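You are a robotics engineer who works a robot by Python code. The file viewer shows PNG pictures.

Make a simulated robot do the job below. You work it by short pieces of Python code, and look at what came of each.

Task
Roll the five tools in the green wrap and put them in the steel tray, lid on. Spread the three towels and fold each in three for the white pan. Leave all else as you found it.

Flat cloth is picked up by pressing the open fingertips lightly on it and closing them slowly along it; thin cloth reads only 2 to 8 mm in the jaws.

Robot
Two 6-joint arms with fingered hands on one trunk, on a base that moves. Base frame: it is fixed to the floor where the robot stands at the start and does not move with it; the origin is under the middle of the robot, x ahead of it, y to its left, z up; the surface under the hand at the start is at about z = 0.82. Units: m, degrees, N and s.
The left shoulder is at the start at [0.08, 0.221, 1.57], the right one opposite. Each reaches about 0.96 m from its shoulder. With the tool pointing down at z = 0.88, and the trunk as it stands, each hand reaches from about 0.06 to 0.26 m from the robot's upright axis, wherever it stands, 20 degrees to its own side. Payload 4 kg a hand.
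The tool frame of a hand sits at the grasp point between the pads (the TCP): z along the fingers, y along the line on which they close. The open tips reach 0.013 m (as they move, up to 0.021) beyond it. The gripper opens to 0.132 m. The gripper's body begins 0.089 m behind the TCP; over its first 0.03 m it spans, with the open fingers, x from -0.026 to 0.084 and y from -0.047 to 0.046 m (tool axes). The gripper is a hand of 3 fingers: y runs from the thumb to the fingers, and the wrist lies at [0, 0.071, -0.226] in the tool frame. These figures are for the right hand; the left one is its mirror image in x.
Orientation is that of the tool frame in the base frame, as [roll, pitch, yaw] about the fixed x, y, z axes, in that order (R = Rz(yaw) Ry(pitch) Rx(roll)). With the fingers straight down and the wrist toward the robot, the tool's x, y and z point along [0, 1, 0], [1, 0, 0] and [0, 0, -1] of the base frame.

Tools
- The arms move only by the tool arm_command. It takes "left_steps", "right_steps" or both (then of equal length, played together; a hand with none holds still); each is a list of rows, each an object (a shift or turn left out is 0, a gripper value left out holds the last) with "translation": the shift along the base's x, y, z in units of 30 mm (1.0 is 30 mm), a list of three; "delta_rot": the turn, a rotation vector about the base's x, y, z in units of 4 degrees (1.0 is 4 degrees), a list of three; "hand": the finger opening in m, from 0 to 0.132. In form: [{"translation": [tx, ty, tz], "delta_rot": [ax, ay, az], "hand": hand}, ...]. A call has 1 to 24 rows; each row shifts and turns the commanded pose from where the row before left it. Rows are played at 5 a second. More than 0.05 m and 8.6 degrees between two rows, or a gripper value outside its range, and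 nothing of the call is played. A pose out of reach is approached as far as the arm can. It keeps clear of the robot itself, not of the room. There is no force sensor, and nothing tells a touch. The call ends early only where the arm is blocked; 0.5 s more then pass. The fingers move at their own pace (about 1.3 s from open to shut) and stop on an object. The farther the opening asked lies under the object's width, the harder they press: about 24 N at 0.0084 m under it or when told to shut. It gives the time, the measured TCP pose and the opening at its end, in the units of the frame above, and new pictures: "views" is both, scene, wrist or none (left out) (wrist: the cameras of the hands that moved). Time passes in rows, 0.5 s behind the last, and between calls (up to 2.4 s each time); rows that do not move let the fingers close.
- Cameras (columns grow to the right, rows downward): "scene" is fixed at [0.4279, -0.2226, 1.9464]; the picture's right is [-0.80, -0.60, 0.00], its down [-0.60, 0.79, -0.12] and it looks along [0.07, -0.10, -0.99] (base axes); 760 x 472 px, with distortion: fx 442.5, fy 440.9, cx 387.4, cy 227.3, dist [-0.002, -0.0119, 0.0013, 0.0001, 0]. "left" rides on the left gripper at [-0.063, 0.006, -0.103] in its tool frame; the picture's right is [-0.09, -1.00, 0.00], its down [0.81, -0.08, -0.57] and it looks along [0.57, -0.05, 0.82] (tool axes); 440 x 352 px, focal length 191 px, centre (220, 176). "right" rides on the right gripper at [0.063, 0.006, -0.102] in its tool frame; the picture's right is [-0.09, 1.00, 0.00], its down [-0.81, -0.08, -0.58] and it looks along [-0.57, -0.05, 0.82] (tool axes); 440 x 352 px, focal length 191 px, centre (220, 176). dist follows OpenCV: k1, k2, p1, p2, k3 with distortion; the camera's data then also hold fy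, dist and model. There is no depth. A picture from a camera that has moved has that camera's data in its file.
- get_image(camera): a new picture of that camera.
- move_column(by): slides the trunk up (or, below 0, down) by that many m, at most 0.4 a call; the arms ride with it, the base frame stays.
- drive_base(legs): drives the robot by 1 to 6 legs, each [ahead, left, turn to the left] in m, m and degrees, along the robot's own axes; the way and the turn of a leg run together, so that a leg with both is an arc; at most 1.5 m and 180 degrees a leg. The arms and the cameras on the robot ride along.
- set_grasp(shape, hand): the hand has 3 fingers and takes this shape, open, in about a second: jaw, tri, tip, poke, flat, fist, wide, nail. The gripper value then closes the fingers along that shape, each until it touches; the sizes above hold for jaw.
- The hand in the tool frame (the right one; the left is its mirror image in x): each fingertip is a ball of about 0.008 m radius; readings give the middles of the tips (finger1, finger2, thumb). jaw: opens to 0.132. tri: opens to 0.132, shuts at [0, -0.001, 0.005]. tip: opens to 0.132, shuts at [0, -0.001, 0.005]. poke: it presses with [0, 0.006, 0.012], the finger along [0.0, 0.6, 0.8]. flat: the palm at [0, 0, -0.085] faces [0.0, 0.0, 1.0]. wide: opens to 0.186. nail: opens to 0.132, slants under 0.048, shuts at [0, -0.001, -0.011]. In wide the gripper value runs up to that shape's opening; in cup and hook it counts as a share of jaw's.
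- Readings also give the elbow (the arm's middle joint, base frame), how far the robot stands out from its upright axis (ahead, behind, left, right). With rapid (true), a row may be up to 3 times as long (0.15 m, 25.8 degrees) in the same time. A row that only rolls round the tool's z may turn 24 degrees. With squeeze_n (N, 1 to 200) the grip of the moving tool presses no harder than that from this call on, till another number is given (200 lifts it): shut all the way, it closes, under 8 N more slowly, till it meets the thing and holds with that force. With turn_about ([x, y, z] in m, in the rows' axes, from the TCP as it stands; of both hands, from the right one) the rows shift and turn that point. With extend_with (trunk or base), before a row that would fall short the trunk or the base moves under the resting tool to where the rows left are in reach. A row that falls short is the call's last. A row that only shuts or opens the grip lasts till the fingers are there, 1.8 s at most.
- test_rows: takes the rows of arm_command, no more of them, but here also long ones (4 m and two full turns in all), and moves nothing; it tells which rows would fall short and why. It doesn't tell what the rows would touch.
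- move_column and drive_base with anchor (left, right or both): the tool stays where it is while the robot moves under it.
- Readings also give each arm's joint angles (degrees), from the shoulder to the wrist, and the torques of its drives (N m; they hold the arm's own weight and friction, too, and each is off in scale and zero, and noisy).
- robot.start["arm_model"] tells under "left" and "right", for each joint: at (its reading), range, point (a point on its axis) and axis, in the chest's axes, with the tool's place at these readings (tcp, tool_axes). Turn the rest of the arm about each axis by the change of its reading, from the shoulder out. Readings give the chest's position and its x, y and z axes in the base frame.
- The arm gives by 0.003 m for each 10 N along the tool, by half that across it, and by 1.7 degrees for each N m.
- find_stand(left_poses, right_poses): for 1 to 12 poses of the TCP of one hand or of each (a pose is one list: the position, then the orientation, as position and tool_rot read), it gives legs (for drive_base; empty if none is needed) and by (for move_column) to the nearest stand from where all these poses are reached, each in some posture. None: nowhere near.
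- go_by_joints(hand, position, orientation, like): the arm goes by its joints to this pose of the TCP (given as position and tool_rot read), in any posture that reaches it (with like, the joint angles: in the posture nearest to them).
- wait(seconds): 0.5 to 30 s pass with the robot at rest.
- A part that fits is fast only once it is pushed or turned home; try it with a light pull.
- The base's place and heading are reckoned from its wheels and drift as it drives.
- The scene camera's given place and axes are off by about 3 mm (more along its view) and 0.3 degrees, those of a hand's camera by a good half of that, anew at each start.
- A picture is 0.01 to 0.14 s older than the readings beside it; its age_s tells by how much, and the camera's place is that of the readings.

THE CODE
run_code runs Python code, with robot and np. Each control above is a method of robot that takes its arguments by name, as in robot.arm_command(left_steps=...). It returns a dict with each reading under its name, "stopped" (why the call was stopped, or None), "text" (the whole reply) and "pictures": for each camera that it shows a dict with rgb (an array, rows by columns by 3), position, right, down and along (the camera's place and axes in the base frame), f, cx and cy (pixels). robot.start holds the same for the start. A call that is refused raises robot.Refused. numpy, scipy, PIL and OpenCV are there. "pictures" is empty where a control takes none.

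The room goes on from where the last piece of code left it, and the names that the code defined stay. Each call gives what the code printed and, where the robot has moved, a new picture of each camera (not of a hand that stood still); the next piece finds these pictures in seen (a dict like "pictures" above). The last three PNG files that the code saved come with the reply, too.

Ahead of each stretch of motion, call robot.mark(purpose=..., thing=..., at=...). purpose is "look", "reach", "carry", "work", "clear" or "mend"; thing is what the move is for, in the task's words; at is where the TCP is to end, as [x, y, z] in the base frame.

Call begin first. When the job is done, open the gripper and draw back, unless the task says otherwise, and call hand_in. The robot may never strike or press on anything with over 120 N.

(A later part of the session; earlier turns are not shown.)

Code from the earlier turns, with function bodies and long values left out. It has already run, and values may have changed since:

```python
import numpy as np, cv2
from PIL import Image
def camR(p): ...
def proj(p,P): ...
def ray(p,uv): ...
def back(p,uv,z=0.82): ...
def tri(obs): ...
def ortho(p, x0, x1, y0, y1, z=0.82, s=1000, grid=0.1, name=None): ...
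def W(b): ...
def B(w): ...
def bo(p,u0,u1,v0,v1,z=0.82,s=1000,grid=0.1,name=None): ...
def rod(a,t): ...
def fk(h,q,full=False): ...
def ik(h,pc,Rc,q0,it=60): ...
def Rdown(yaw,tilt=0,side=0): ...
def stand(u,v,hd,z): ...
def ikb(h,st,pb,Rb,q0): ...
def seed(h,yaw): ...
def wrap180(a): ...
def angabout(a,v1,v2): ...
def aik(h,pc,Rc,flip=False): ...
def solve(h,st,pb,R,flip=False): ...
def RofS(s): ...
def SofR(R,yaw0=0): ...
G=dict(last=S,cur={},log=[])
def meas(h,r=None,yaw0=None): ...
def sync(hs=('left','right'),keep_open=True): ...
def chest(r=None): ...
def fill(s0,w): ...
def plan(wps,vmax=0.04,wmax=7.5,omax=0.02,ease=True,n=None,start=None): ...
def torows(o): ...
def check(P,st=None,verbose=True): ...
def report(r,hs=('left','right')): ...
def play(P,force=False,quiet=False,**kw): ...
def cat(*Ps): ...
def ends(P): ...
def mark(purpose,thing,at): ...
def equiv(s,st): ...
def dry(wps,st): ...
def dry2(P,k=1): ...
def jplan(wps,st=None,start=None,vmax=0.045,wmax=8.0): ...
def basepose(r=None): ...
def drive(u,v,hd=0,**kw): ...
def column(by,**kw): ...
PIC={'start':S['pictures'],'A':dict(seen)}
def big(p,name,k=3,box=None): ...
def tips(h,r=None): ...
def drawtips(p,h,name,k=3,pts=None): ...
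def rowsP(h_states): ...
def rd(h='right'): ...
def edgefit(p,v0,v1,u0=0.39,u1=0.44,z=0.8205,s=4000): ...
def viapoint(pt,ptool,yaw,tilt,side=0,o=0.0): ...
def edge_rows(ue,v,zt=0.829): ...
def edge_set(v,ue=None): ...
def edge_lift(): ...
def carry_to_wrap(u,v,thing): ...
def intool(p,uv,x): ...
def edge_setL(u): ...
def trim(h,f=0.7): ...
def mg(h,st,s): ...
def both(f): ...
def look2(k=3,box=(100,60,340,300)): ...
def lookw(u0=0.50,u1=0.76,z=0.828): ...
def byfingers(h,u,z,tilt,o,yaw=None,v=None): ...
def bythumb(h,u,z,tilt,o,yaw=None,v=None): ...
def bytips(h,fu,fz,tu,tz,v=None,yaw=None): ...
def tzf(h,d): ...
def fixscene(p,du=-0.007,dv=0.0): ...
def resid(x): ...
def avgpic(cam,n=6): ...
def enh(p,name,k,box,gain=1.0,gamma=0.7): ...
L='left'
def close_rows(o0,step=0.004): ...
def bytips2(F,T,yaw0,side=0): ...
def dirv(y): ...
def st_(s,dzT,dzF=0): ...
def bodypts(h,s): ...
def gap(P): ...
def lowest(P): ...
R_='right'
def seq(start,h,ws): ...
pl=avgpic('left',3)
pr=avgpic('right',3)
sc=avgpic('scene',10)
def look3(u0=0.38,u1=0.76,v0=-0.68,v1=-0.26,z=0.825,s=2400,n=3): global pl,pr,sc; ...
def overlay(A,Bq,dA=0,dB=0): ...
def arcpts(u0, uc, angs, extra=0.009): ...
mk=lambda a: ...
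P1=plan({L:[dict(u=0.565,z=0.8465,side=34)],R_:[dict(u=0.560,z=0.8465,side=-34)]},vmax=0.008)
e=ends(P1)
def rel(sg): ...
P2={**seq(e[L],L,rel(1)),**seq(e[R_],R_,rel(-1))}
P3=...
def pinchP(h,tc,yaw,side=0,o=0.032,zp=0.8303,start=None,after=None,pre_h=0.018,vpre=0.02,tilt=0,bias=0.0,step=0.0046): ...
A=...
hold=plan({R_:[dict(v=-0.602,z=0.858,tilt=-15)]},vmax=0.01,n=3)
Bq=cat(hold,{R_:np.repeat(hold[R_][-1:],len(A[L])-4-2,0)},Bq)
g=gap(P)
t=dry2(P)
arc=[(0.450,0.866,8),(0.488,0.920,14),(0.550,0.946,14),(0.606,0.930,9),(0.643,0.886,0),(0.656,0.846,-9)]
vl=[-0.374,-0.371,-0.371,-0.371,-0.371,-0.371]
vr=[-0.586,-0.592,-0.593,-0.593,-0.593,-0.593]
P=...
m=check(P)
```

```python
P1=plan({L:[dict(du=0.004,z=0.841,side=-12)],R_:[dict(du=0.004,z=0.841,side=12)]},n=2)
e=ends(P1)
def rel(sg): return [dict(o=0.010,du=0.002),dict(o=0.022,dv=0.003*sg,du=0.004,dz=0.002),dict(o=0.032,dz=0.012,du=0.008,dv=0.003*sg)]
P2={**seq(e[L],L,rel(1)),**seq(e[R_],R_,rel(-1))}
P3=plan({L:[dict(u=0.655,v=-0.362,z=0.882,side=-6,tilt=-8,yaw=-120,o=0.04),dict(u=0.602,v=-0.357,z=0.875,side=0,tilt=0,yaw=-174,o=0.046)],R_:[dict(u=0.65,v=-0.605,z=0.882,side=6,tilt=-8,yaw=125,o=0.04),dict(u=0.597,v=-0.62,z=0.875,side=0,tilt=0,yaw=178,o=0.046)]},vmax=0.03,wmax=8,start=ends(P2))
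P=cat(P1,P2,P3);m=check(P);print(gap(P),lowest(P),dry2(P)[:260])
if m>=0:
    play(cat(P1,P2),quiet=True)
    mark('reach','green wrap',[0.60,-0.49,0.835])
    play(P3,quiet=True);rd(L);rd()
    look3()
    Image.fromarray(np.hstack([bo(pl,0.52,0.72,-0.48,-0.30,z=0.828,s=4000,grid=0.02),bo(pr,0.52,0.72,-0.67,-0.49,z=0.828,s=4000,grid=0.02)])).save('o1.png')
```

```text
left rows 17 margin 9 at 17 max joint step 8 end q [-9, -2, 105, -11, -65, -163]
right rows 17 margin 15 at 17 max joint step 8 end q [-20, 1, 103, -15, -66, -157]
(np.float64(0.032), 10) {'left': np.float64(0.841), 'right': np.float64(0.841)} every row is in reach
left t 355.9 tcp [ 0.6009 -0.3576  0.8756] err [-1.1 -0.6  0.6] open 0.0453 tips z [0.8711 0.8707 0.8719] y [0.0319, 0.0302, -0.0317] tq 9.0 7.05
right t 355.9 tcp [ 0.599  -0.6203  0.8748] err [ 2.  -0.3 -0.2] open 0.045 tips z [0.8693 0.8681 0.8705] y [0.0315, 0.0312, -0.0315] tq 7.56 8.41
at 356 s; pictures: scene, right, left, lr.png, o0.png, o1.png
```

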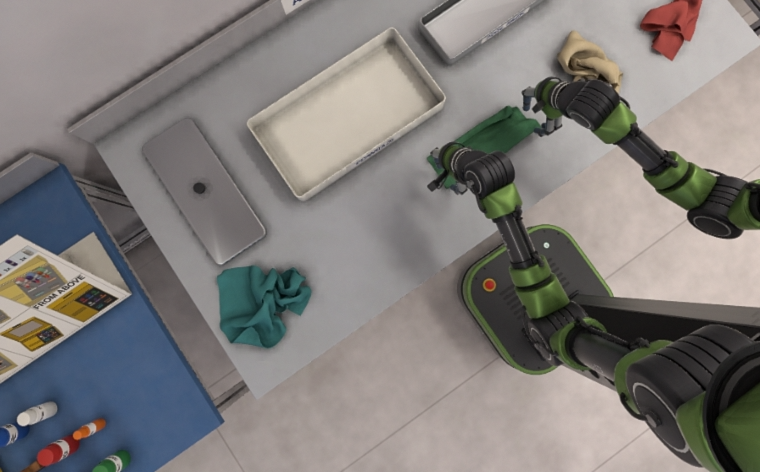

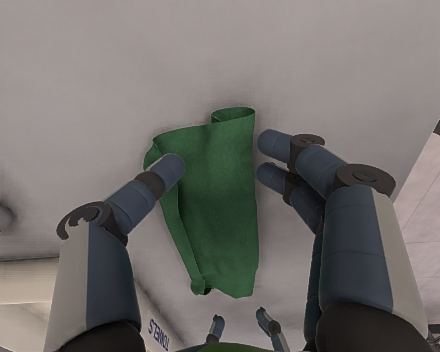

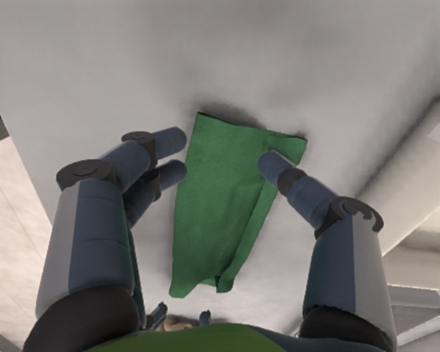

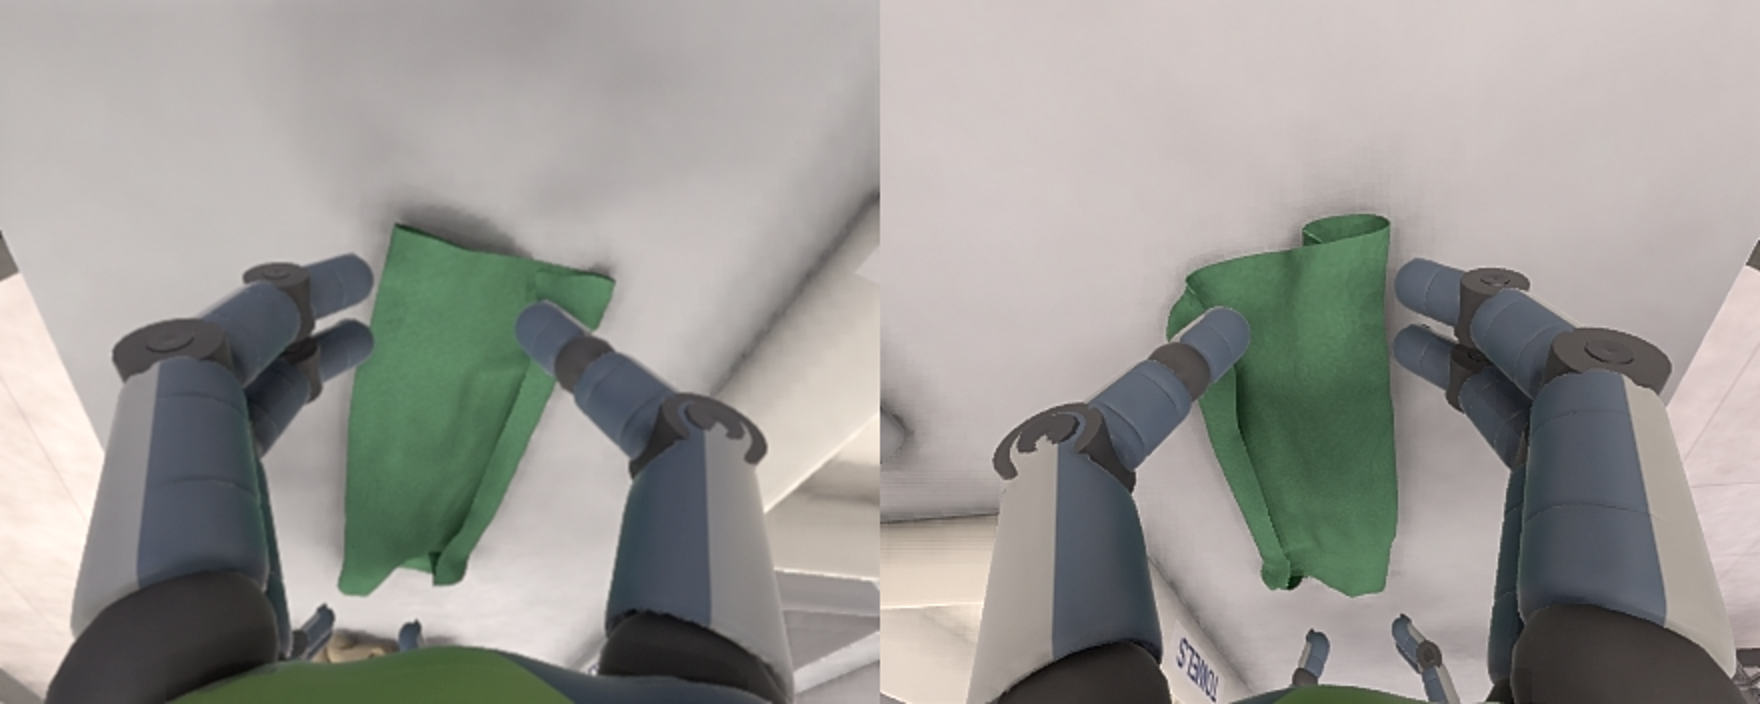

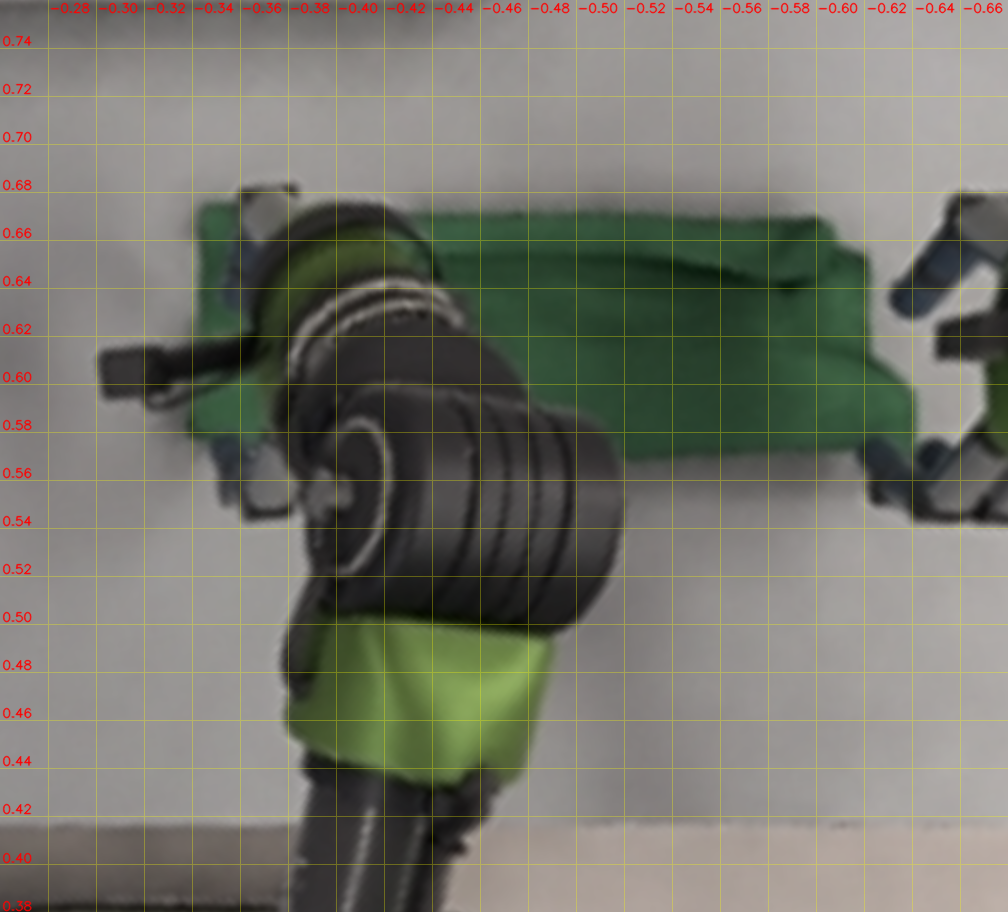

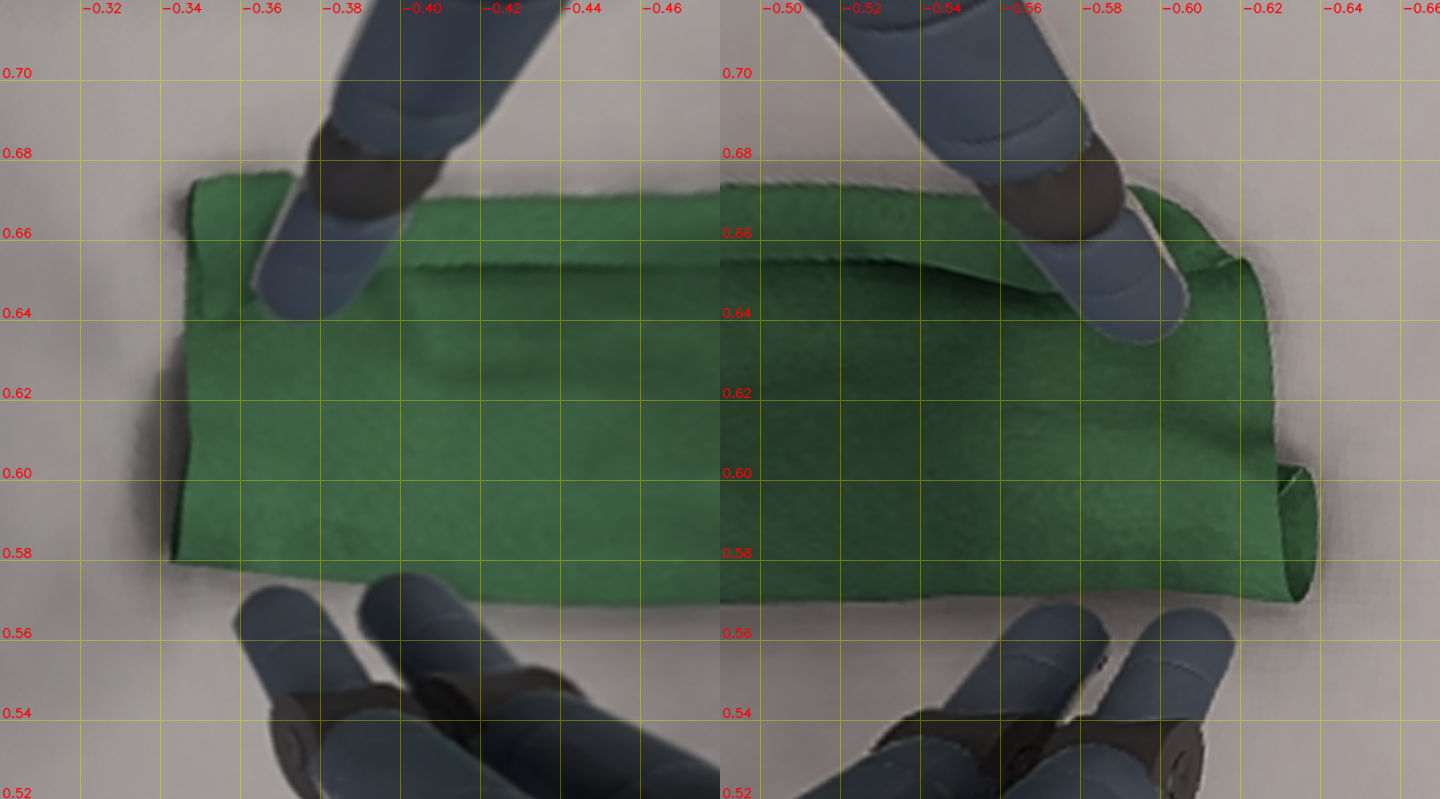

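```python
trim(L,0.6);trim(R_,0.6)
A=pinchP(L,(0.600,-0.3625),-176,o=0.053,zp=0.8318,step=0.006);Bq=pinchP(R_,(0.590,-0.617),179,o=0.040,zp=0.8318,step=0.0046)
P=overlay(A,Bq)
P2=plan({L:[dict(dz=0.008),dict(dz=0.03,dv=0.002,tilt=4,u=0.597)],R_:[dict(dz=0.008),dict(dz=0.03,dv=-0.002,tilt=4,u=0.593)]},vmax=[0.006,0.01],start=ends(P))
m=check(cat(P,P2));print(gap(P))
if m>=0:
    play(P,quiet=True,squeeze_n=30);rd(L);rd()
    if min(G['last']['left_opening'],G['last']['right_opening'])>0.004:
        mark('carry','green wrap with the five tools',[0.93,-0.73,0.85])
        play(P2,quiet=True);rd(L);rd()
    look3()
```

```text
left rows 20 margin 8 at 2 max joint step 3 end q [-10, -5, 107, -12, -60, -163]
right rows 20 margin 14 at 0 max joint step 2 end q [-21, -2, 104, -17, -61, -156]
(np.float64(0.129), 5)
left t 360.0 tcp [ 0.6008 -0.3628  0.8305] err [ 0.8 -0.3 -1.3] open 0.0115 tips z [0.8273 0.8279 0.8318] y [0.0081, 0.01, -0.0065] tq 8.88 6.75
right t 360.0 tcp [ 0.5907 -0.6164  0.8327] err [0.7 0.6 0.9] open 0.0081 tips z [0.83   0.8294 0.8322] y [0.0071, 0.0071, -0.0045] tq 7.36 7.51
left t 362.3 tcp [ 0.5984 -0.3617  0.8704] err [ 1.4 -1.2  0.6] open 0.0095 tips z [0.8666 0.8658 0.871 ] y [0.0081, 0.0095, -0.0052] tq 8.56 6.8
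right t 362.3 tcp [ 0.593  -0.6174  0.8698] err [-0.   1.6  0. ] open 0.0073 tips z [0.8666 0.8662 0.8696] y [0.0071, 0.0061, -0.0045] tq 7.07 7.86
at 366 s; pictures: scene, right, left, lr.png, o0.png
```

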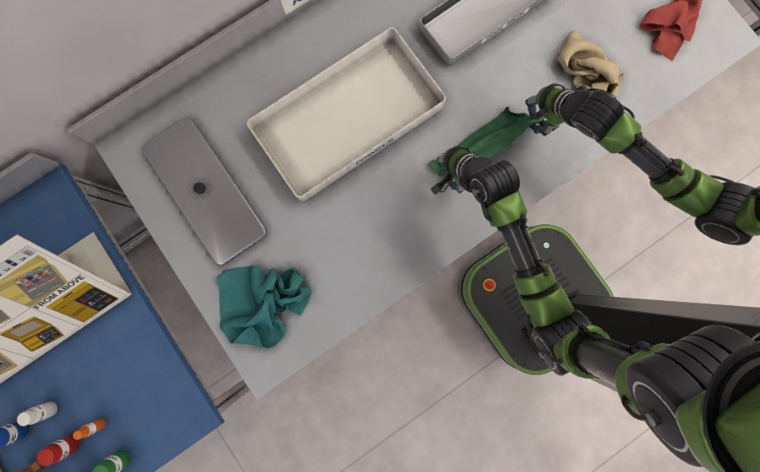

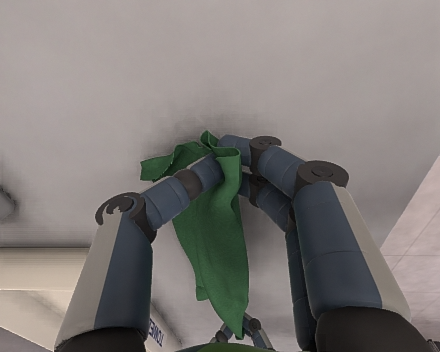

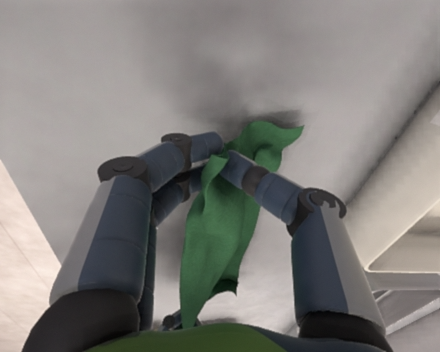

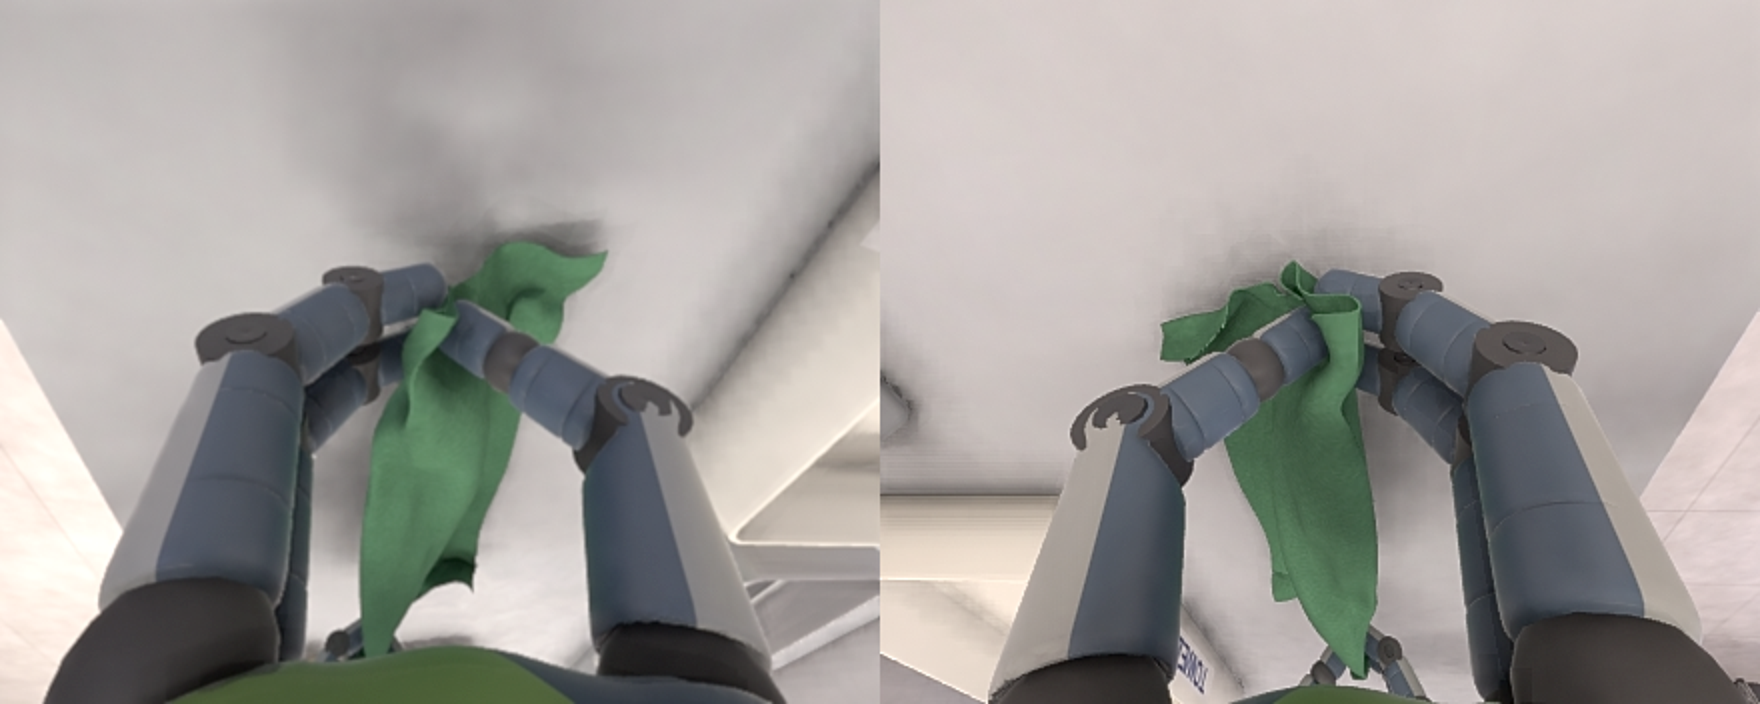

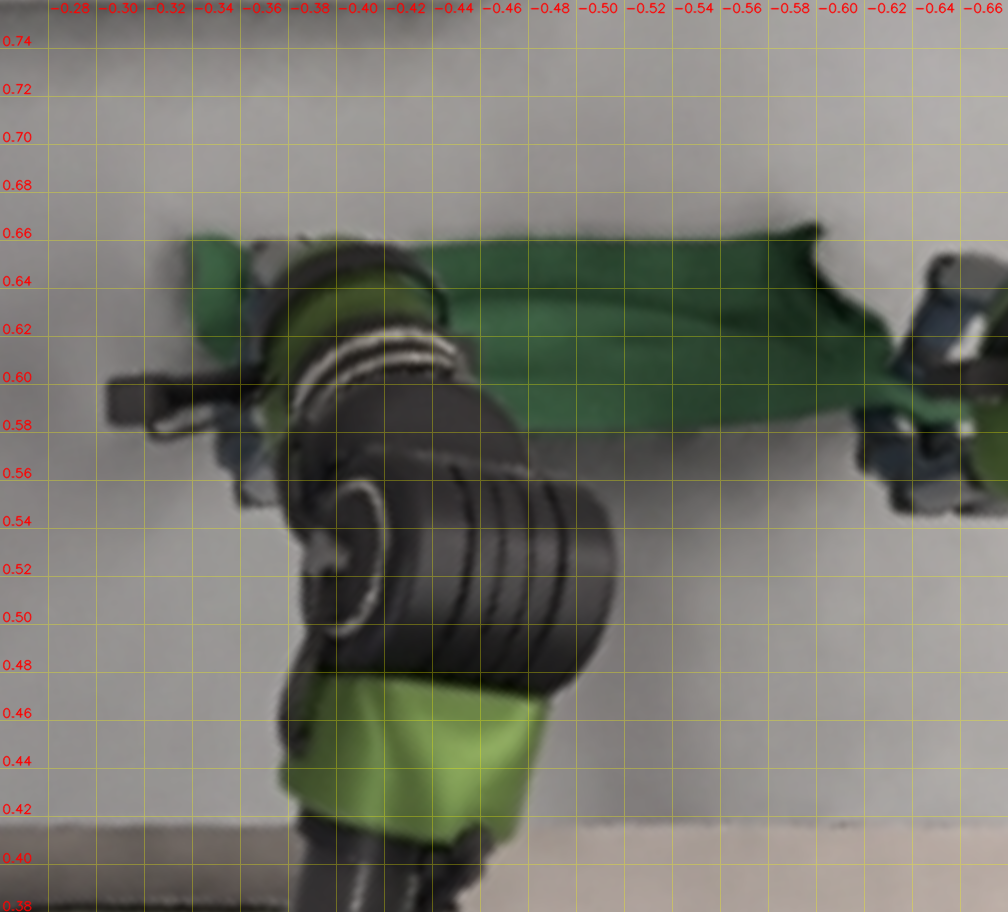

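```python
P=plan({L:[dict(z=0.93,u=0.61,tilt=9),dict(z=0.972,u=0.64,tilt=13)],R_:[dict(z=0.93,u=0.608,tilt=9),dict(z=0.972,u=0.64,tilt=13)]},vmax=0.016)
check(P);play(P,quiet=True);rd(L);rd();look3()
for bu,bv in [(0.16,-0.73),(0.19,-0.73)]:
    st=stand(bu,bv,-1,1.431)
    print(bu,[(u,z,t,mg(L,st,[u,-0.602,z,-176,t,0]),mg(R_,st,[u,-0.858,z,178,t,0])) for u,z,t in [(0.72,0.972,13),(0.84,0.92,13),(0.94,0.86,13),(0.94,0.85,5)]])
```

```text
left rows 9 margin 6 at 9 max joint step 2 end q [-10, 0, 117, -13, -65, -166]
right rows 9 margin 12 at 9 max joint step 2 end q [-20, 3, 113, -18, -66, -160]
left t 371.2 tcp [ 0.6396 -0.3594  0.9725] err [-0.4  1.1  0.5] open 0.0094 tips z [0.9676 0.9665 0.9739] y [0.0081, 0.0095, -0.0052] tq 10.13 7.81
right t 371.2 tcp [ 0.6394 -0.6169  0.9705] err [-0.6  2.1 -1.5] open 0.0073 tips z [0.9663 0.966  0.971 ] y [0.0071, 0.0061, -0.0045] tq 8.13 7.69
0.16 [(0.72, 0.972, 13, 11, 9), (0.84, 0.92, 13, 12, 9), (0.94, 0.86, 13, 20, 16), (0.94, 0.85, 5, 19, -8)]
0.19 [(0.72, 0.972, 13, 12, 10), (0.84, 0.92, 13, 12, 9), (0.94, 0.86, 13, 18, 14), (0.94, 0.85, 5, 14, 11)]
at 375 s; pictures: scene, right, left, lr.png, o0.png
```

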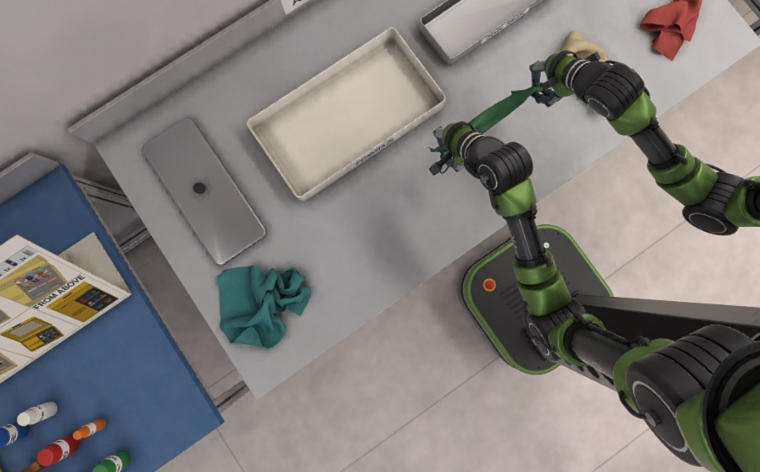

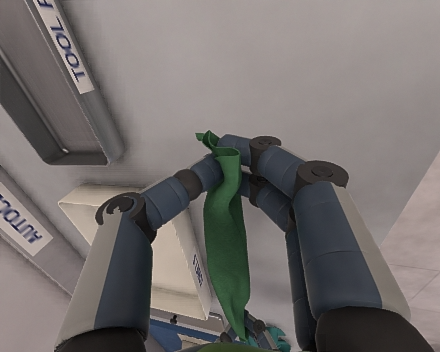

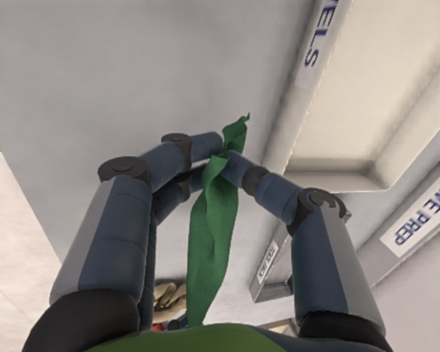

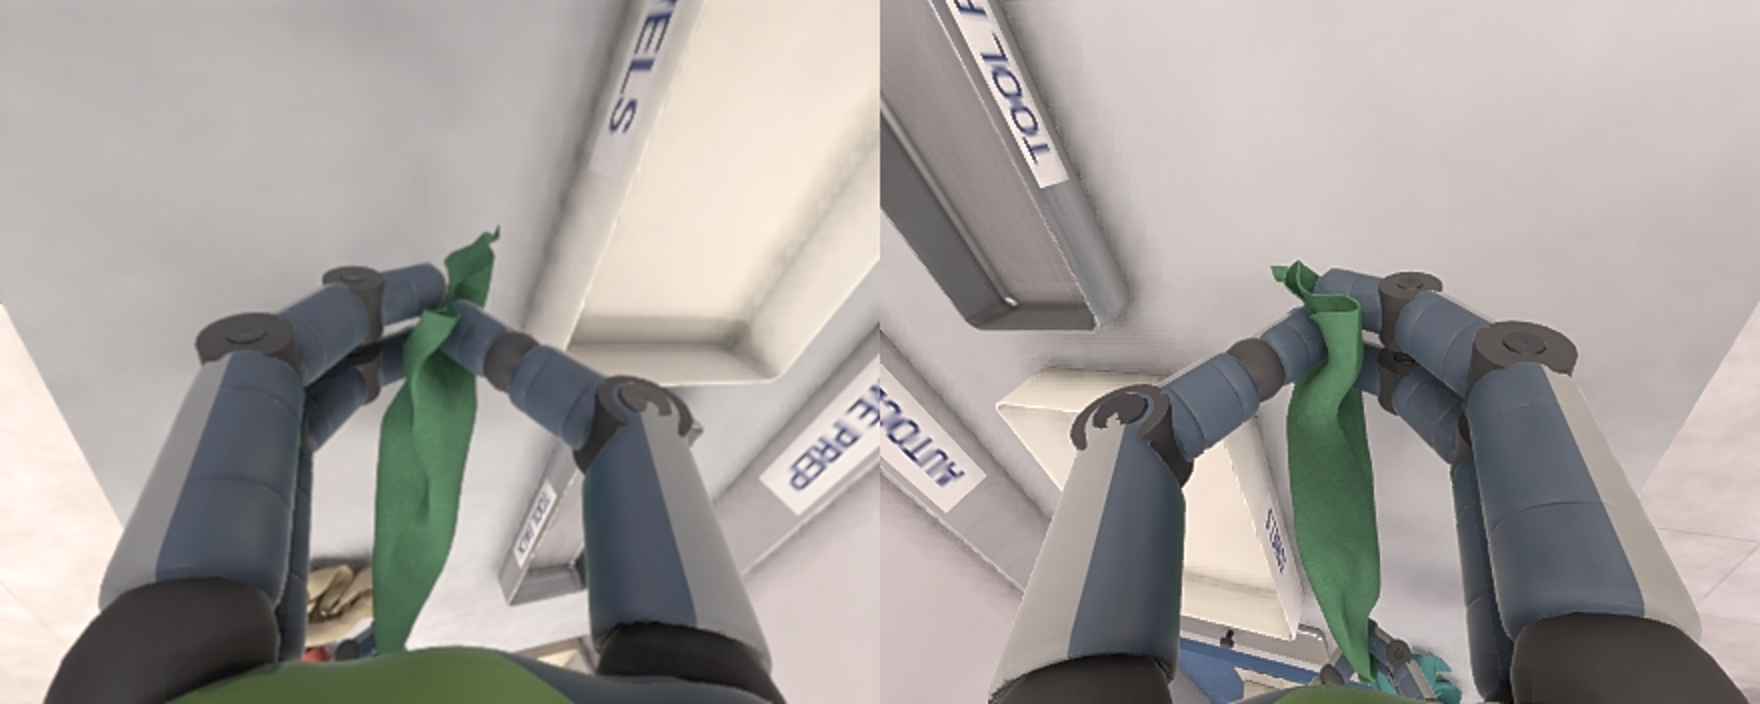

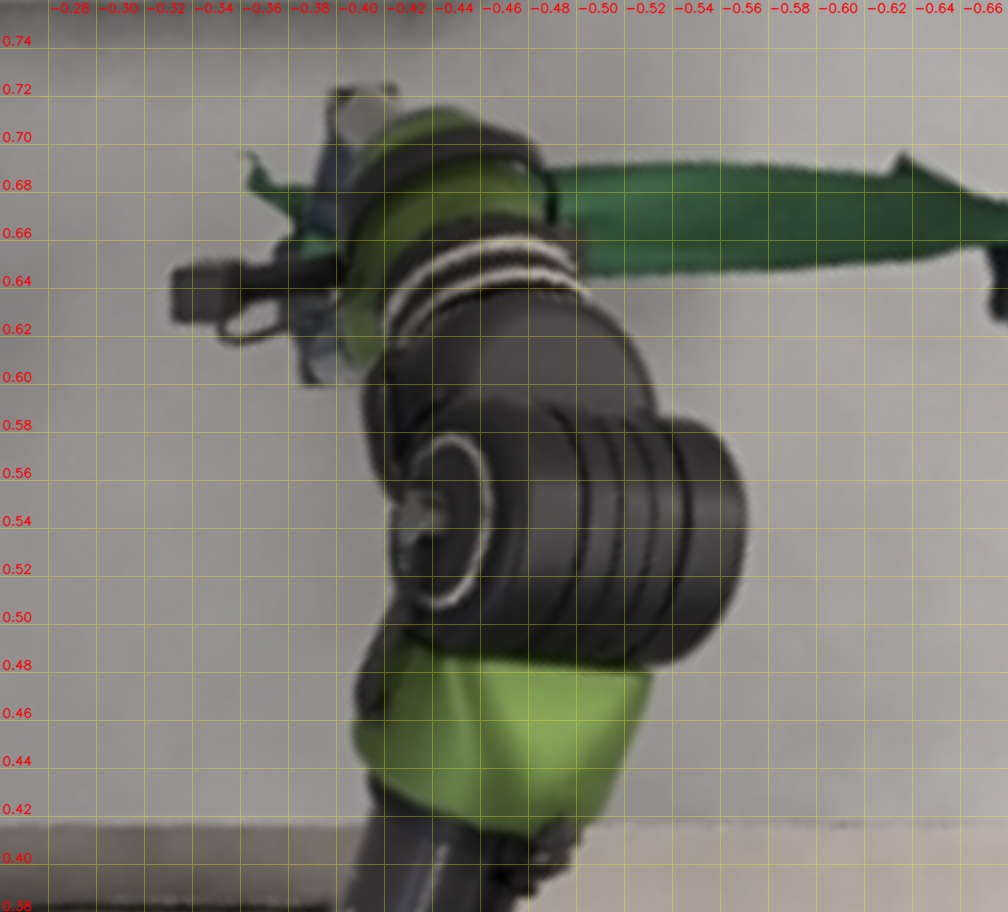

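```python
mark('carry','green wrap with the five tools',[0.74,-0.70,0.972])
drive(0.185,-0.735,-1)
rd(L);rd();look3(0.6,1.1,-1.0,-0.45,z=0.88,s=1800)
print(G['last']['stands out'])
```

```text
base [ 0.187 -0.733 -0.609] stopped None t 390.5
left t 390.5 tcp [ 0.7409 -0.5692  0.9722] err [0. 0. 0.] open 0.0094 tips z [0.9673 0.9661 0.9736] y [0.0081, 0.0095, -0.0052] tq 9.28 6.22
right t 390.5 tcp [ 0.742  -0.8276  0.9724] err [0. 0. 0.] open 0.0069 tips z [0.9682 0.9679 0.9729] y [0.0071, 0.0061, -0.0045] tq 8.35 8.13
[0.601, 0.29, 0.304, 0.313]
at 394 s; pictures: scene, right, left, lr.png, o0.png
```

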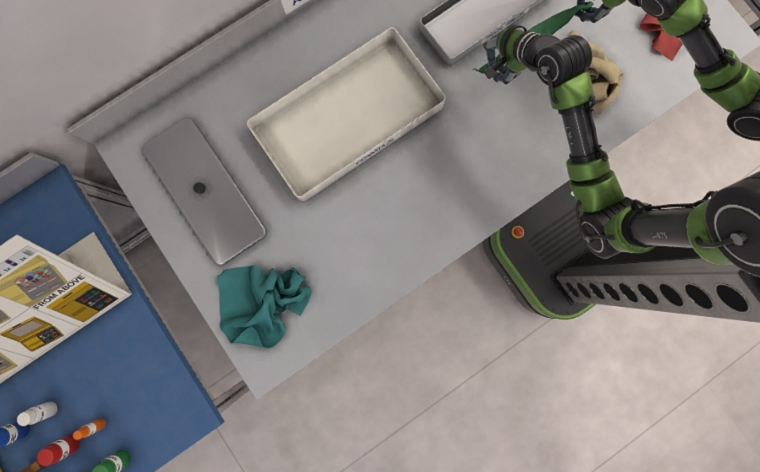

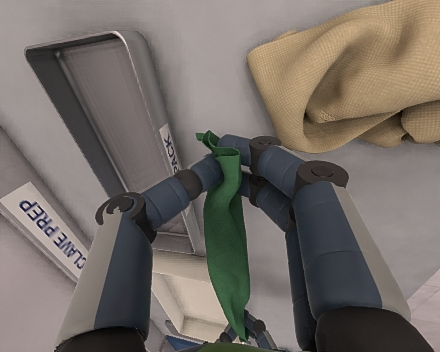

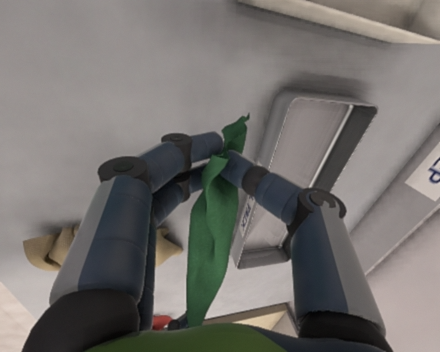

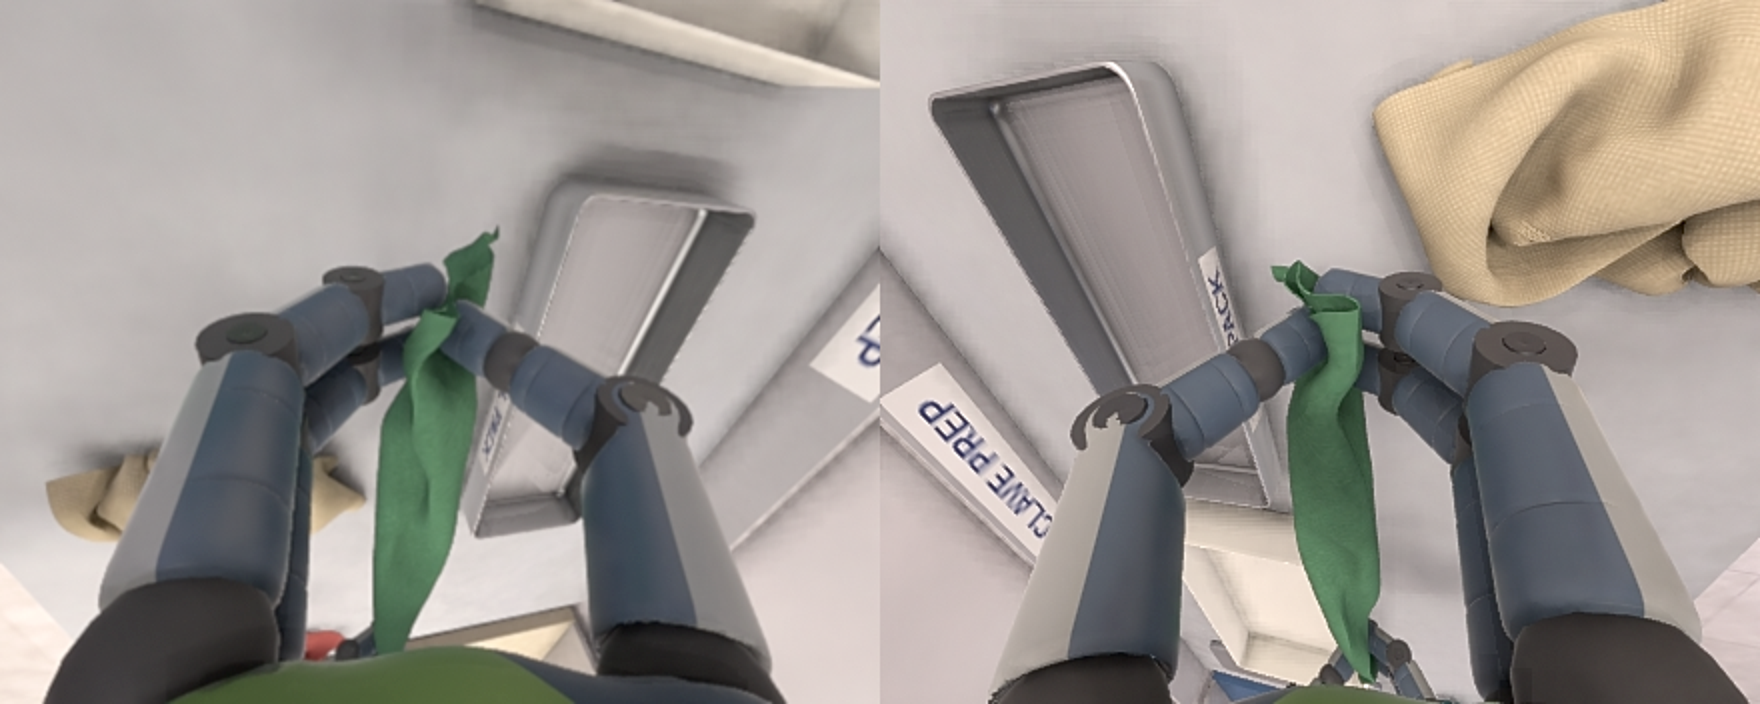

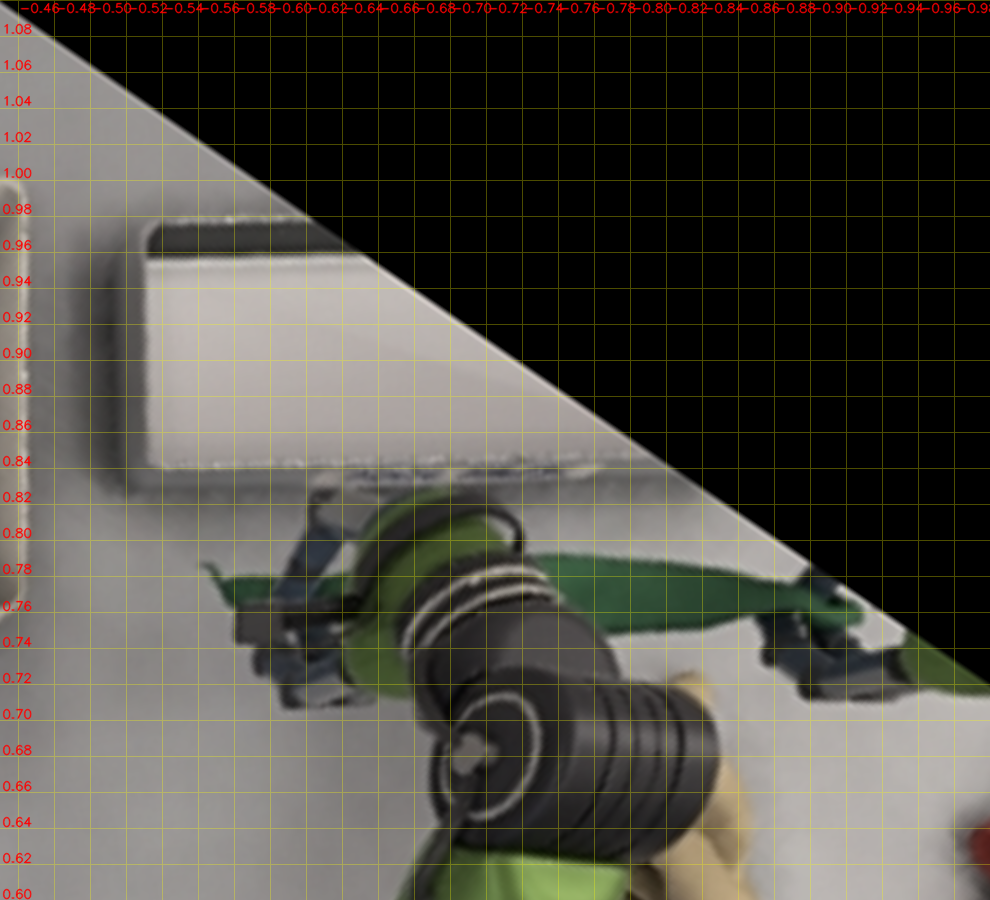

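```python
from scipy.optimize import least_squares
Lp=lambda x,y:(pl,(x/2-.25,y/2-.25));Rp=lambda x,y:(pr,((x-880)/2-.25,y/2-.25))
obs={'near':[Lp(578,218),Lp(545,320),Lp(510,425),Lp(477,520),Rp(1137,100),Rp(1170,205),Rp(1215,340),Rp(1262,488)],
     'far':[Lp(748,228),Lp(710,300),Lp(672,372),Rp(938,122),Rp(1005,255),Rp(1080,398)],
     'left':[Lp(605,196),Lp(735,207),Rp(1250,507),Rp(1195,500)],'right':[Lp(490,535),Lp(570,523),Rp(1095,63),Rp(950,91)]}
def res(x):
    uc,vc,a,b,z,th=x;o=[]
    for k,ps in obs.items():
        for p,uv in ps:
            q=B(back(p,uv,z))[:2]-[uc,vc];q=np.array([[np.cos(th),np.sin(th)],[-np.sin(th),np.cos(th)]])@q
            o.append({'near':q[0]+a,'far':q[0]-a,'left':q[1]-b,'right':q[1]+b}[k])
    return np.array(o)
f=least_squares(res,[0.91,-0.7,0.07,0.18,0.88,0]);print(np.round(f.x,4),np.degrees(f.x[5]),np.round(f.fun*1000,1))
TR=f.x.copy();PIC['tray']=(pl,pr)
Image.fromarray(np.vstack([bo(p,0.80,1.02,-0.94,-0.46,z=TR[4],s=2400,grid=0.02) for p in (pl,pr)])).save('o0.png')
print(tri([(pl,(249,113.5)),(sc,(475,69))]))
```

```text
[ 0.9241 -0.7209  0.0707  0.1844  0.8641  0.0302] 1.7283627009797258 [ -0.5   0.   -0.2  -2.1  -1.7  -0.2   0.5   4.3 -10.7  -6.8  -1.9  -6.5   5.   20.9  -3.1  -1.9   1.9   3.1   4.    3.4  -3.2  -4.2]
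(array([ 0.56905575, -0.77078331,  0.9070821 ]), [array([0.9, 1.1]), array([-0.1,  0.5])])
at 394 s; pictures: o0.png
```

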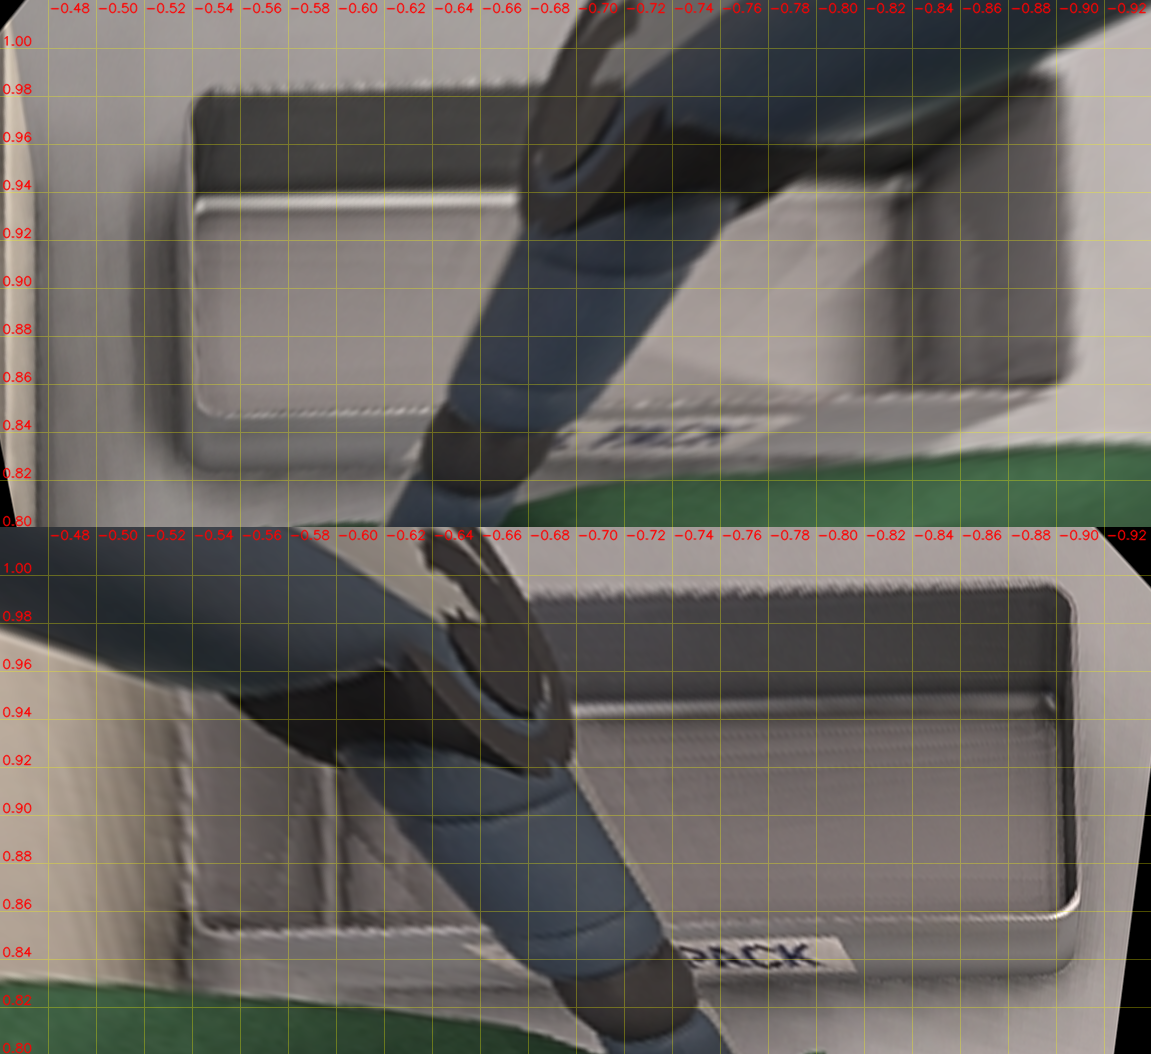

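```python
arc=[(0.795,0.925,13),(0.845,0.906,14),(0.884,0.897,16),(0.915,0.868,19),(0.936,0.843,20)]
P=plan({L:[dict(u=u-0.003,v=-0.594,z=z,tilt=t,yaw=-175) for u,z,t in arc],R_:[dict(u=u+0.003,v=-0.851,z=z,tilt=t,yaw=179) for u,z,t in arc]},vmax=[0.022,0.017,0.013,0.011,0.009])
m=check(P);t=dry2(P);print(t[:200])
Pa={h:o[:11] for h,o in P.items()};Pb={h:o[10:] for h,o in P.items()}
print(np.round(Pa[L][-1],3),len(P[L]))
if m>=0 and 'every row' in t:
    mark('carry','green wrap with the five tools',[0.936,-0.722,0.843])
    play(Pa,quiet=True);rd(L);rd();look3(0.75,1.05,-0.95,-0.48,z=0.865,s=2000)
```

```text
left rows 19 margin 6 at 0 max joint step 4 end q [-10, 25, 58, -30, -27, -146]
right rows 19 margin 10 at 4 max joint step 4 end q [-12, 28, 54, -26, -25, -149]
every row is in reach
[   0.874   -0.594    0.899 -175.      15.537   -0.103    0.   ] 20
left t 400.0 tcp [ 0.8726 -0.5946  0.8982] err [-1.5 -0.6 -1.1] open 0.0094 tips z [0.893  0.8918 0.8998] y [0.0081, 0.0095, -0.0052] tq 15.87 7.02
right t 400.0 tcp [ 0.8799 -0.8519  0.8991] err [-0.2 -0.9 -0.2] open 0.0069 tips z [0.8946 0.8944 0.8998] y [0.0071, 0.0061, -0.0045] tq 12.08 8.44
at 401 s; pictures: scene, right, left, lr.png, o0.png
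```

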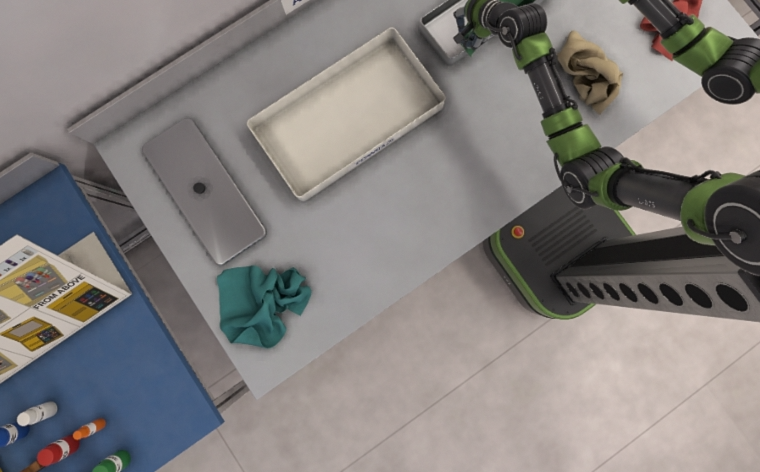

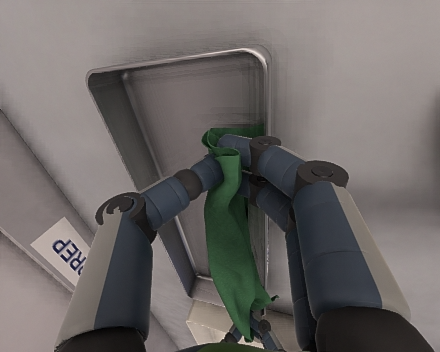

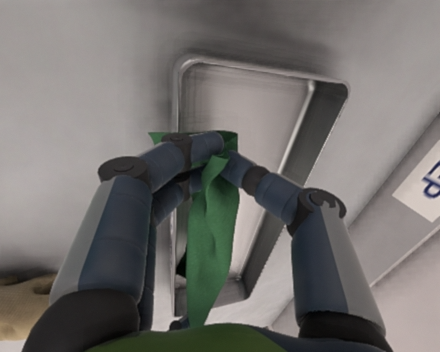

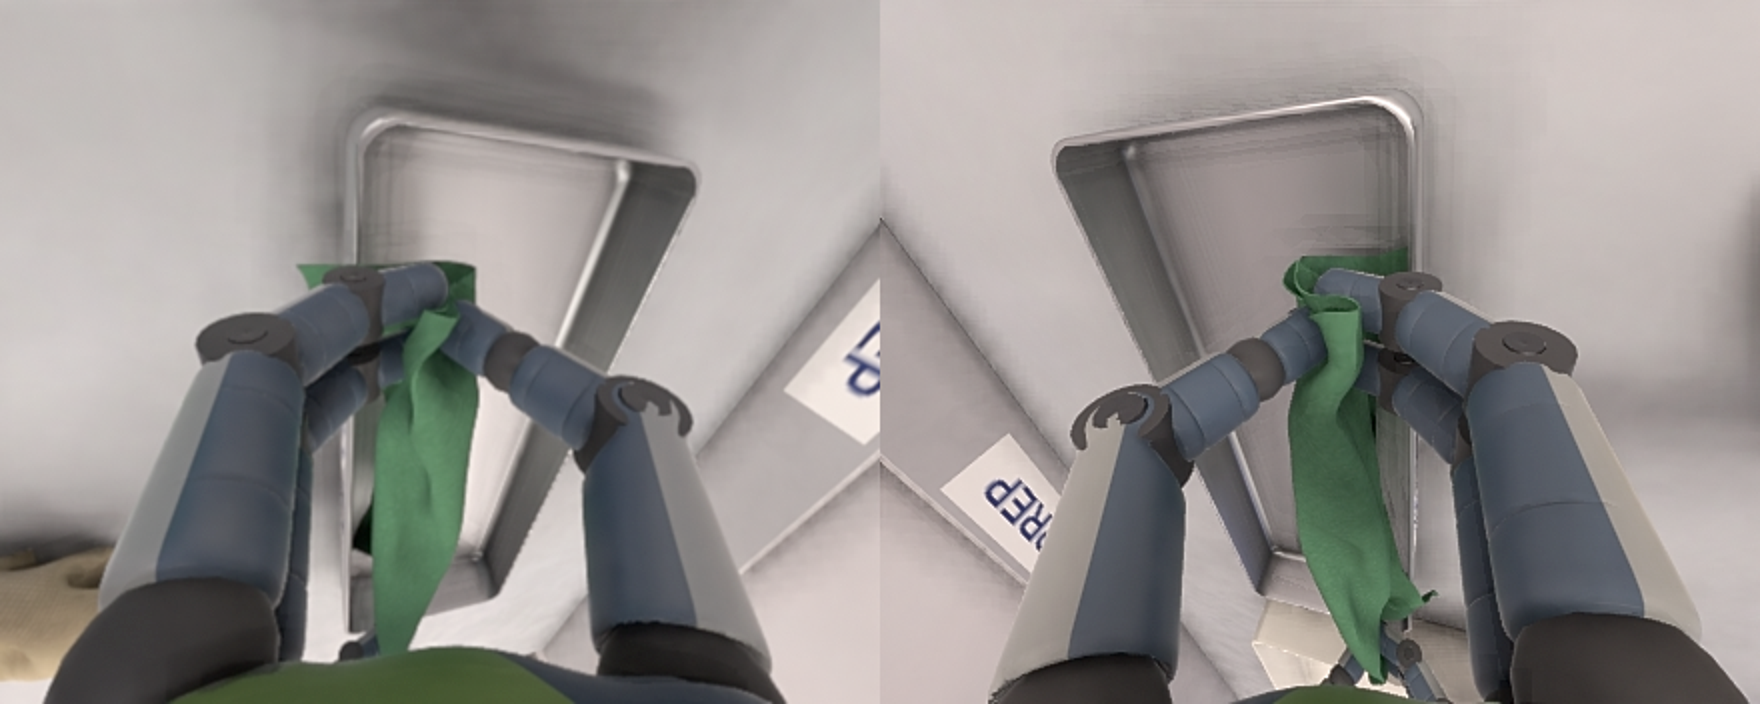

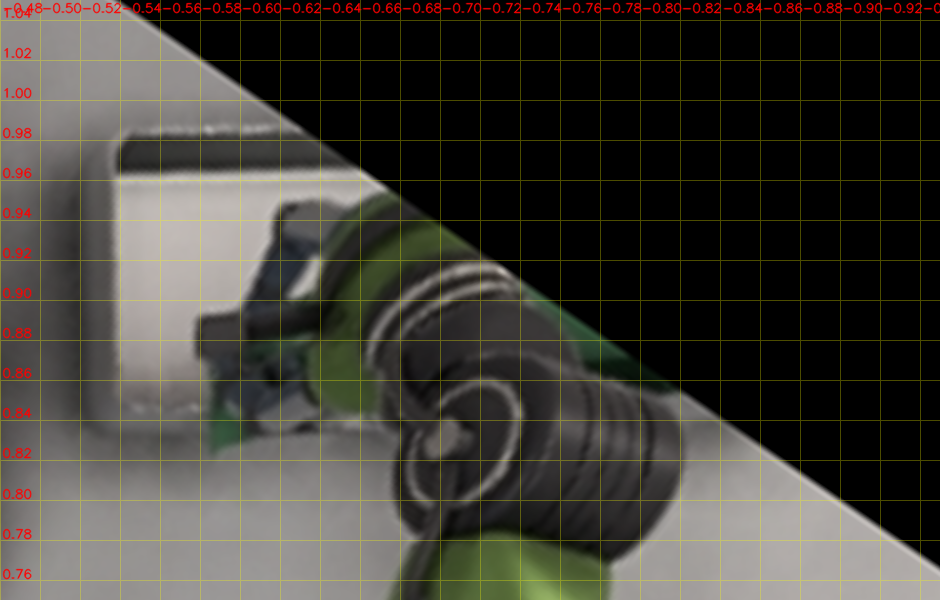

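```python
play(Pb,quiet=True);rd(L);rd();look3(0.75,1.05,-0.95,-0.48,z=0.865,s=2000)
```

```text
left t 403.0 tcp [ 0.9325 -0.5935  0.8439] err [-0.5  0.5  0.9] open 0.0084 tips z [0.8381 0.8369 0.8458] y [0.0081, 0.0095, -0.0052] tq 16.87 7.1
right t 403.0 tcp [ 0.9388 -0.8513  0.8418] err [-0.2 -0.3 -1.2] open 0.0069 tips z [0.8369 0.8367 0.8429] y [0.0071, 0.0061, -0.0045] tq 13.68 7.84
at 403 s; pictures: scene, right, left, lr.png, o0.png
```

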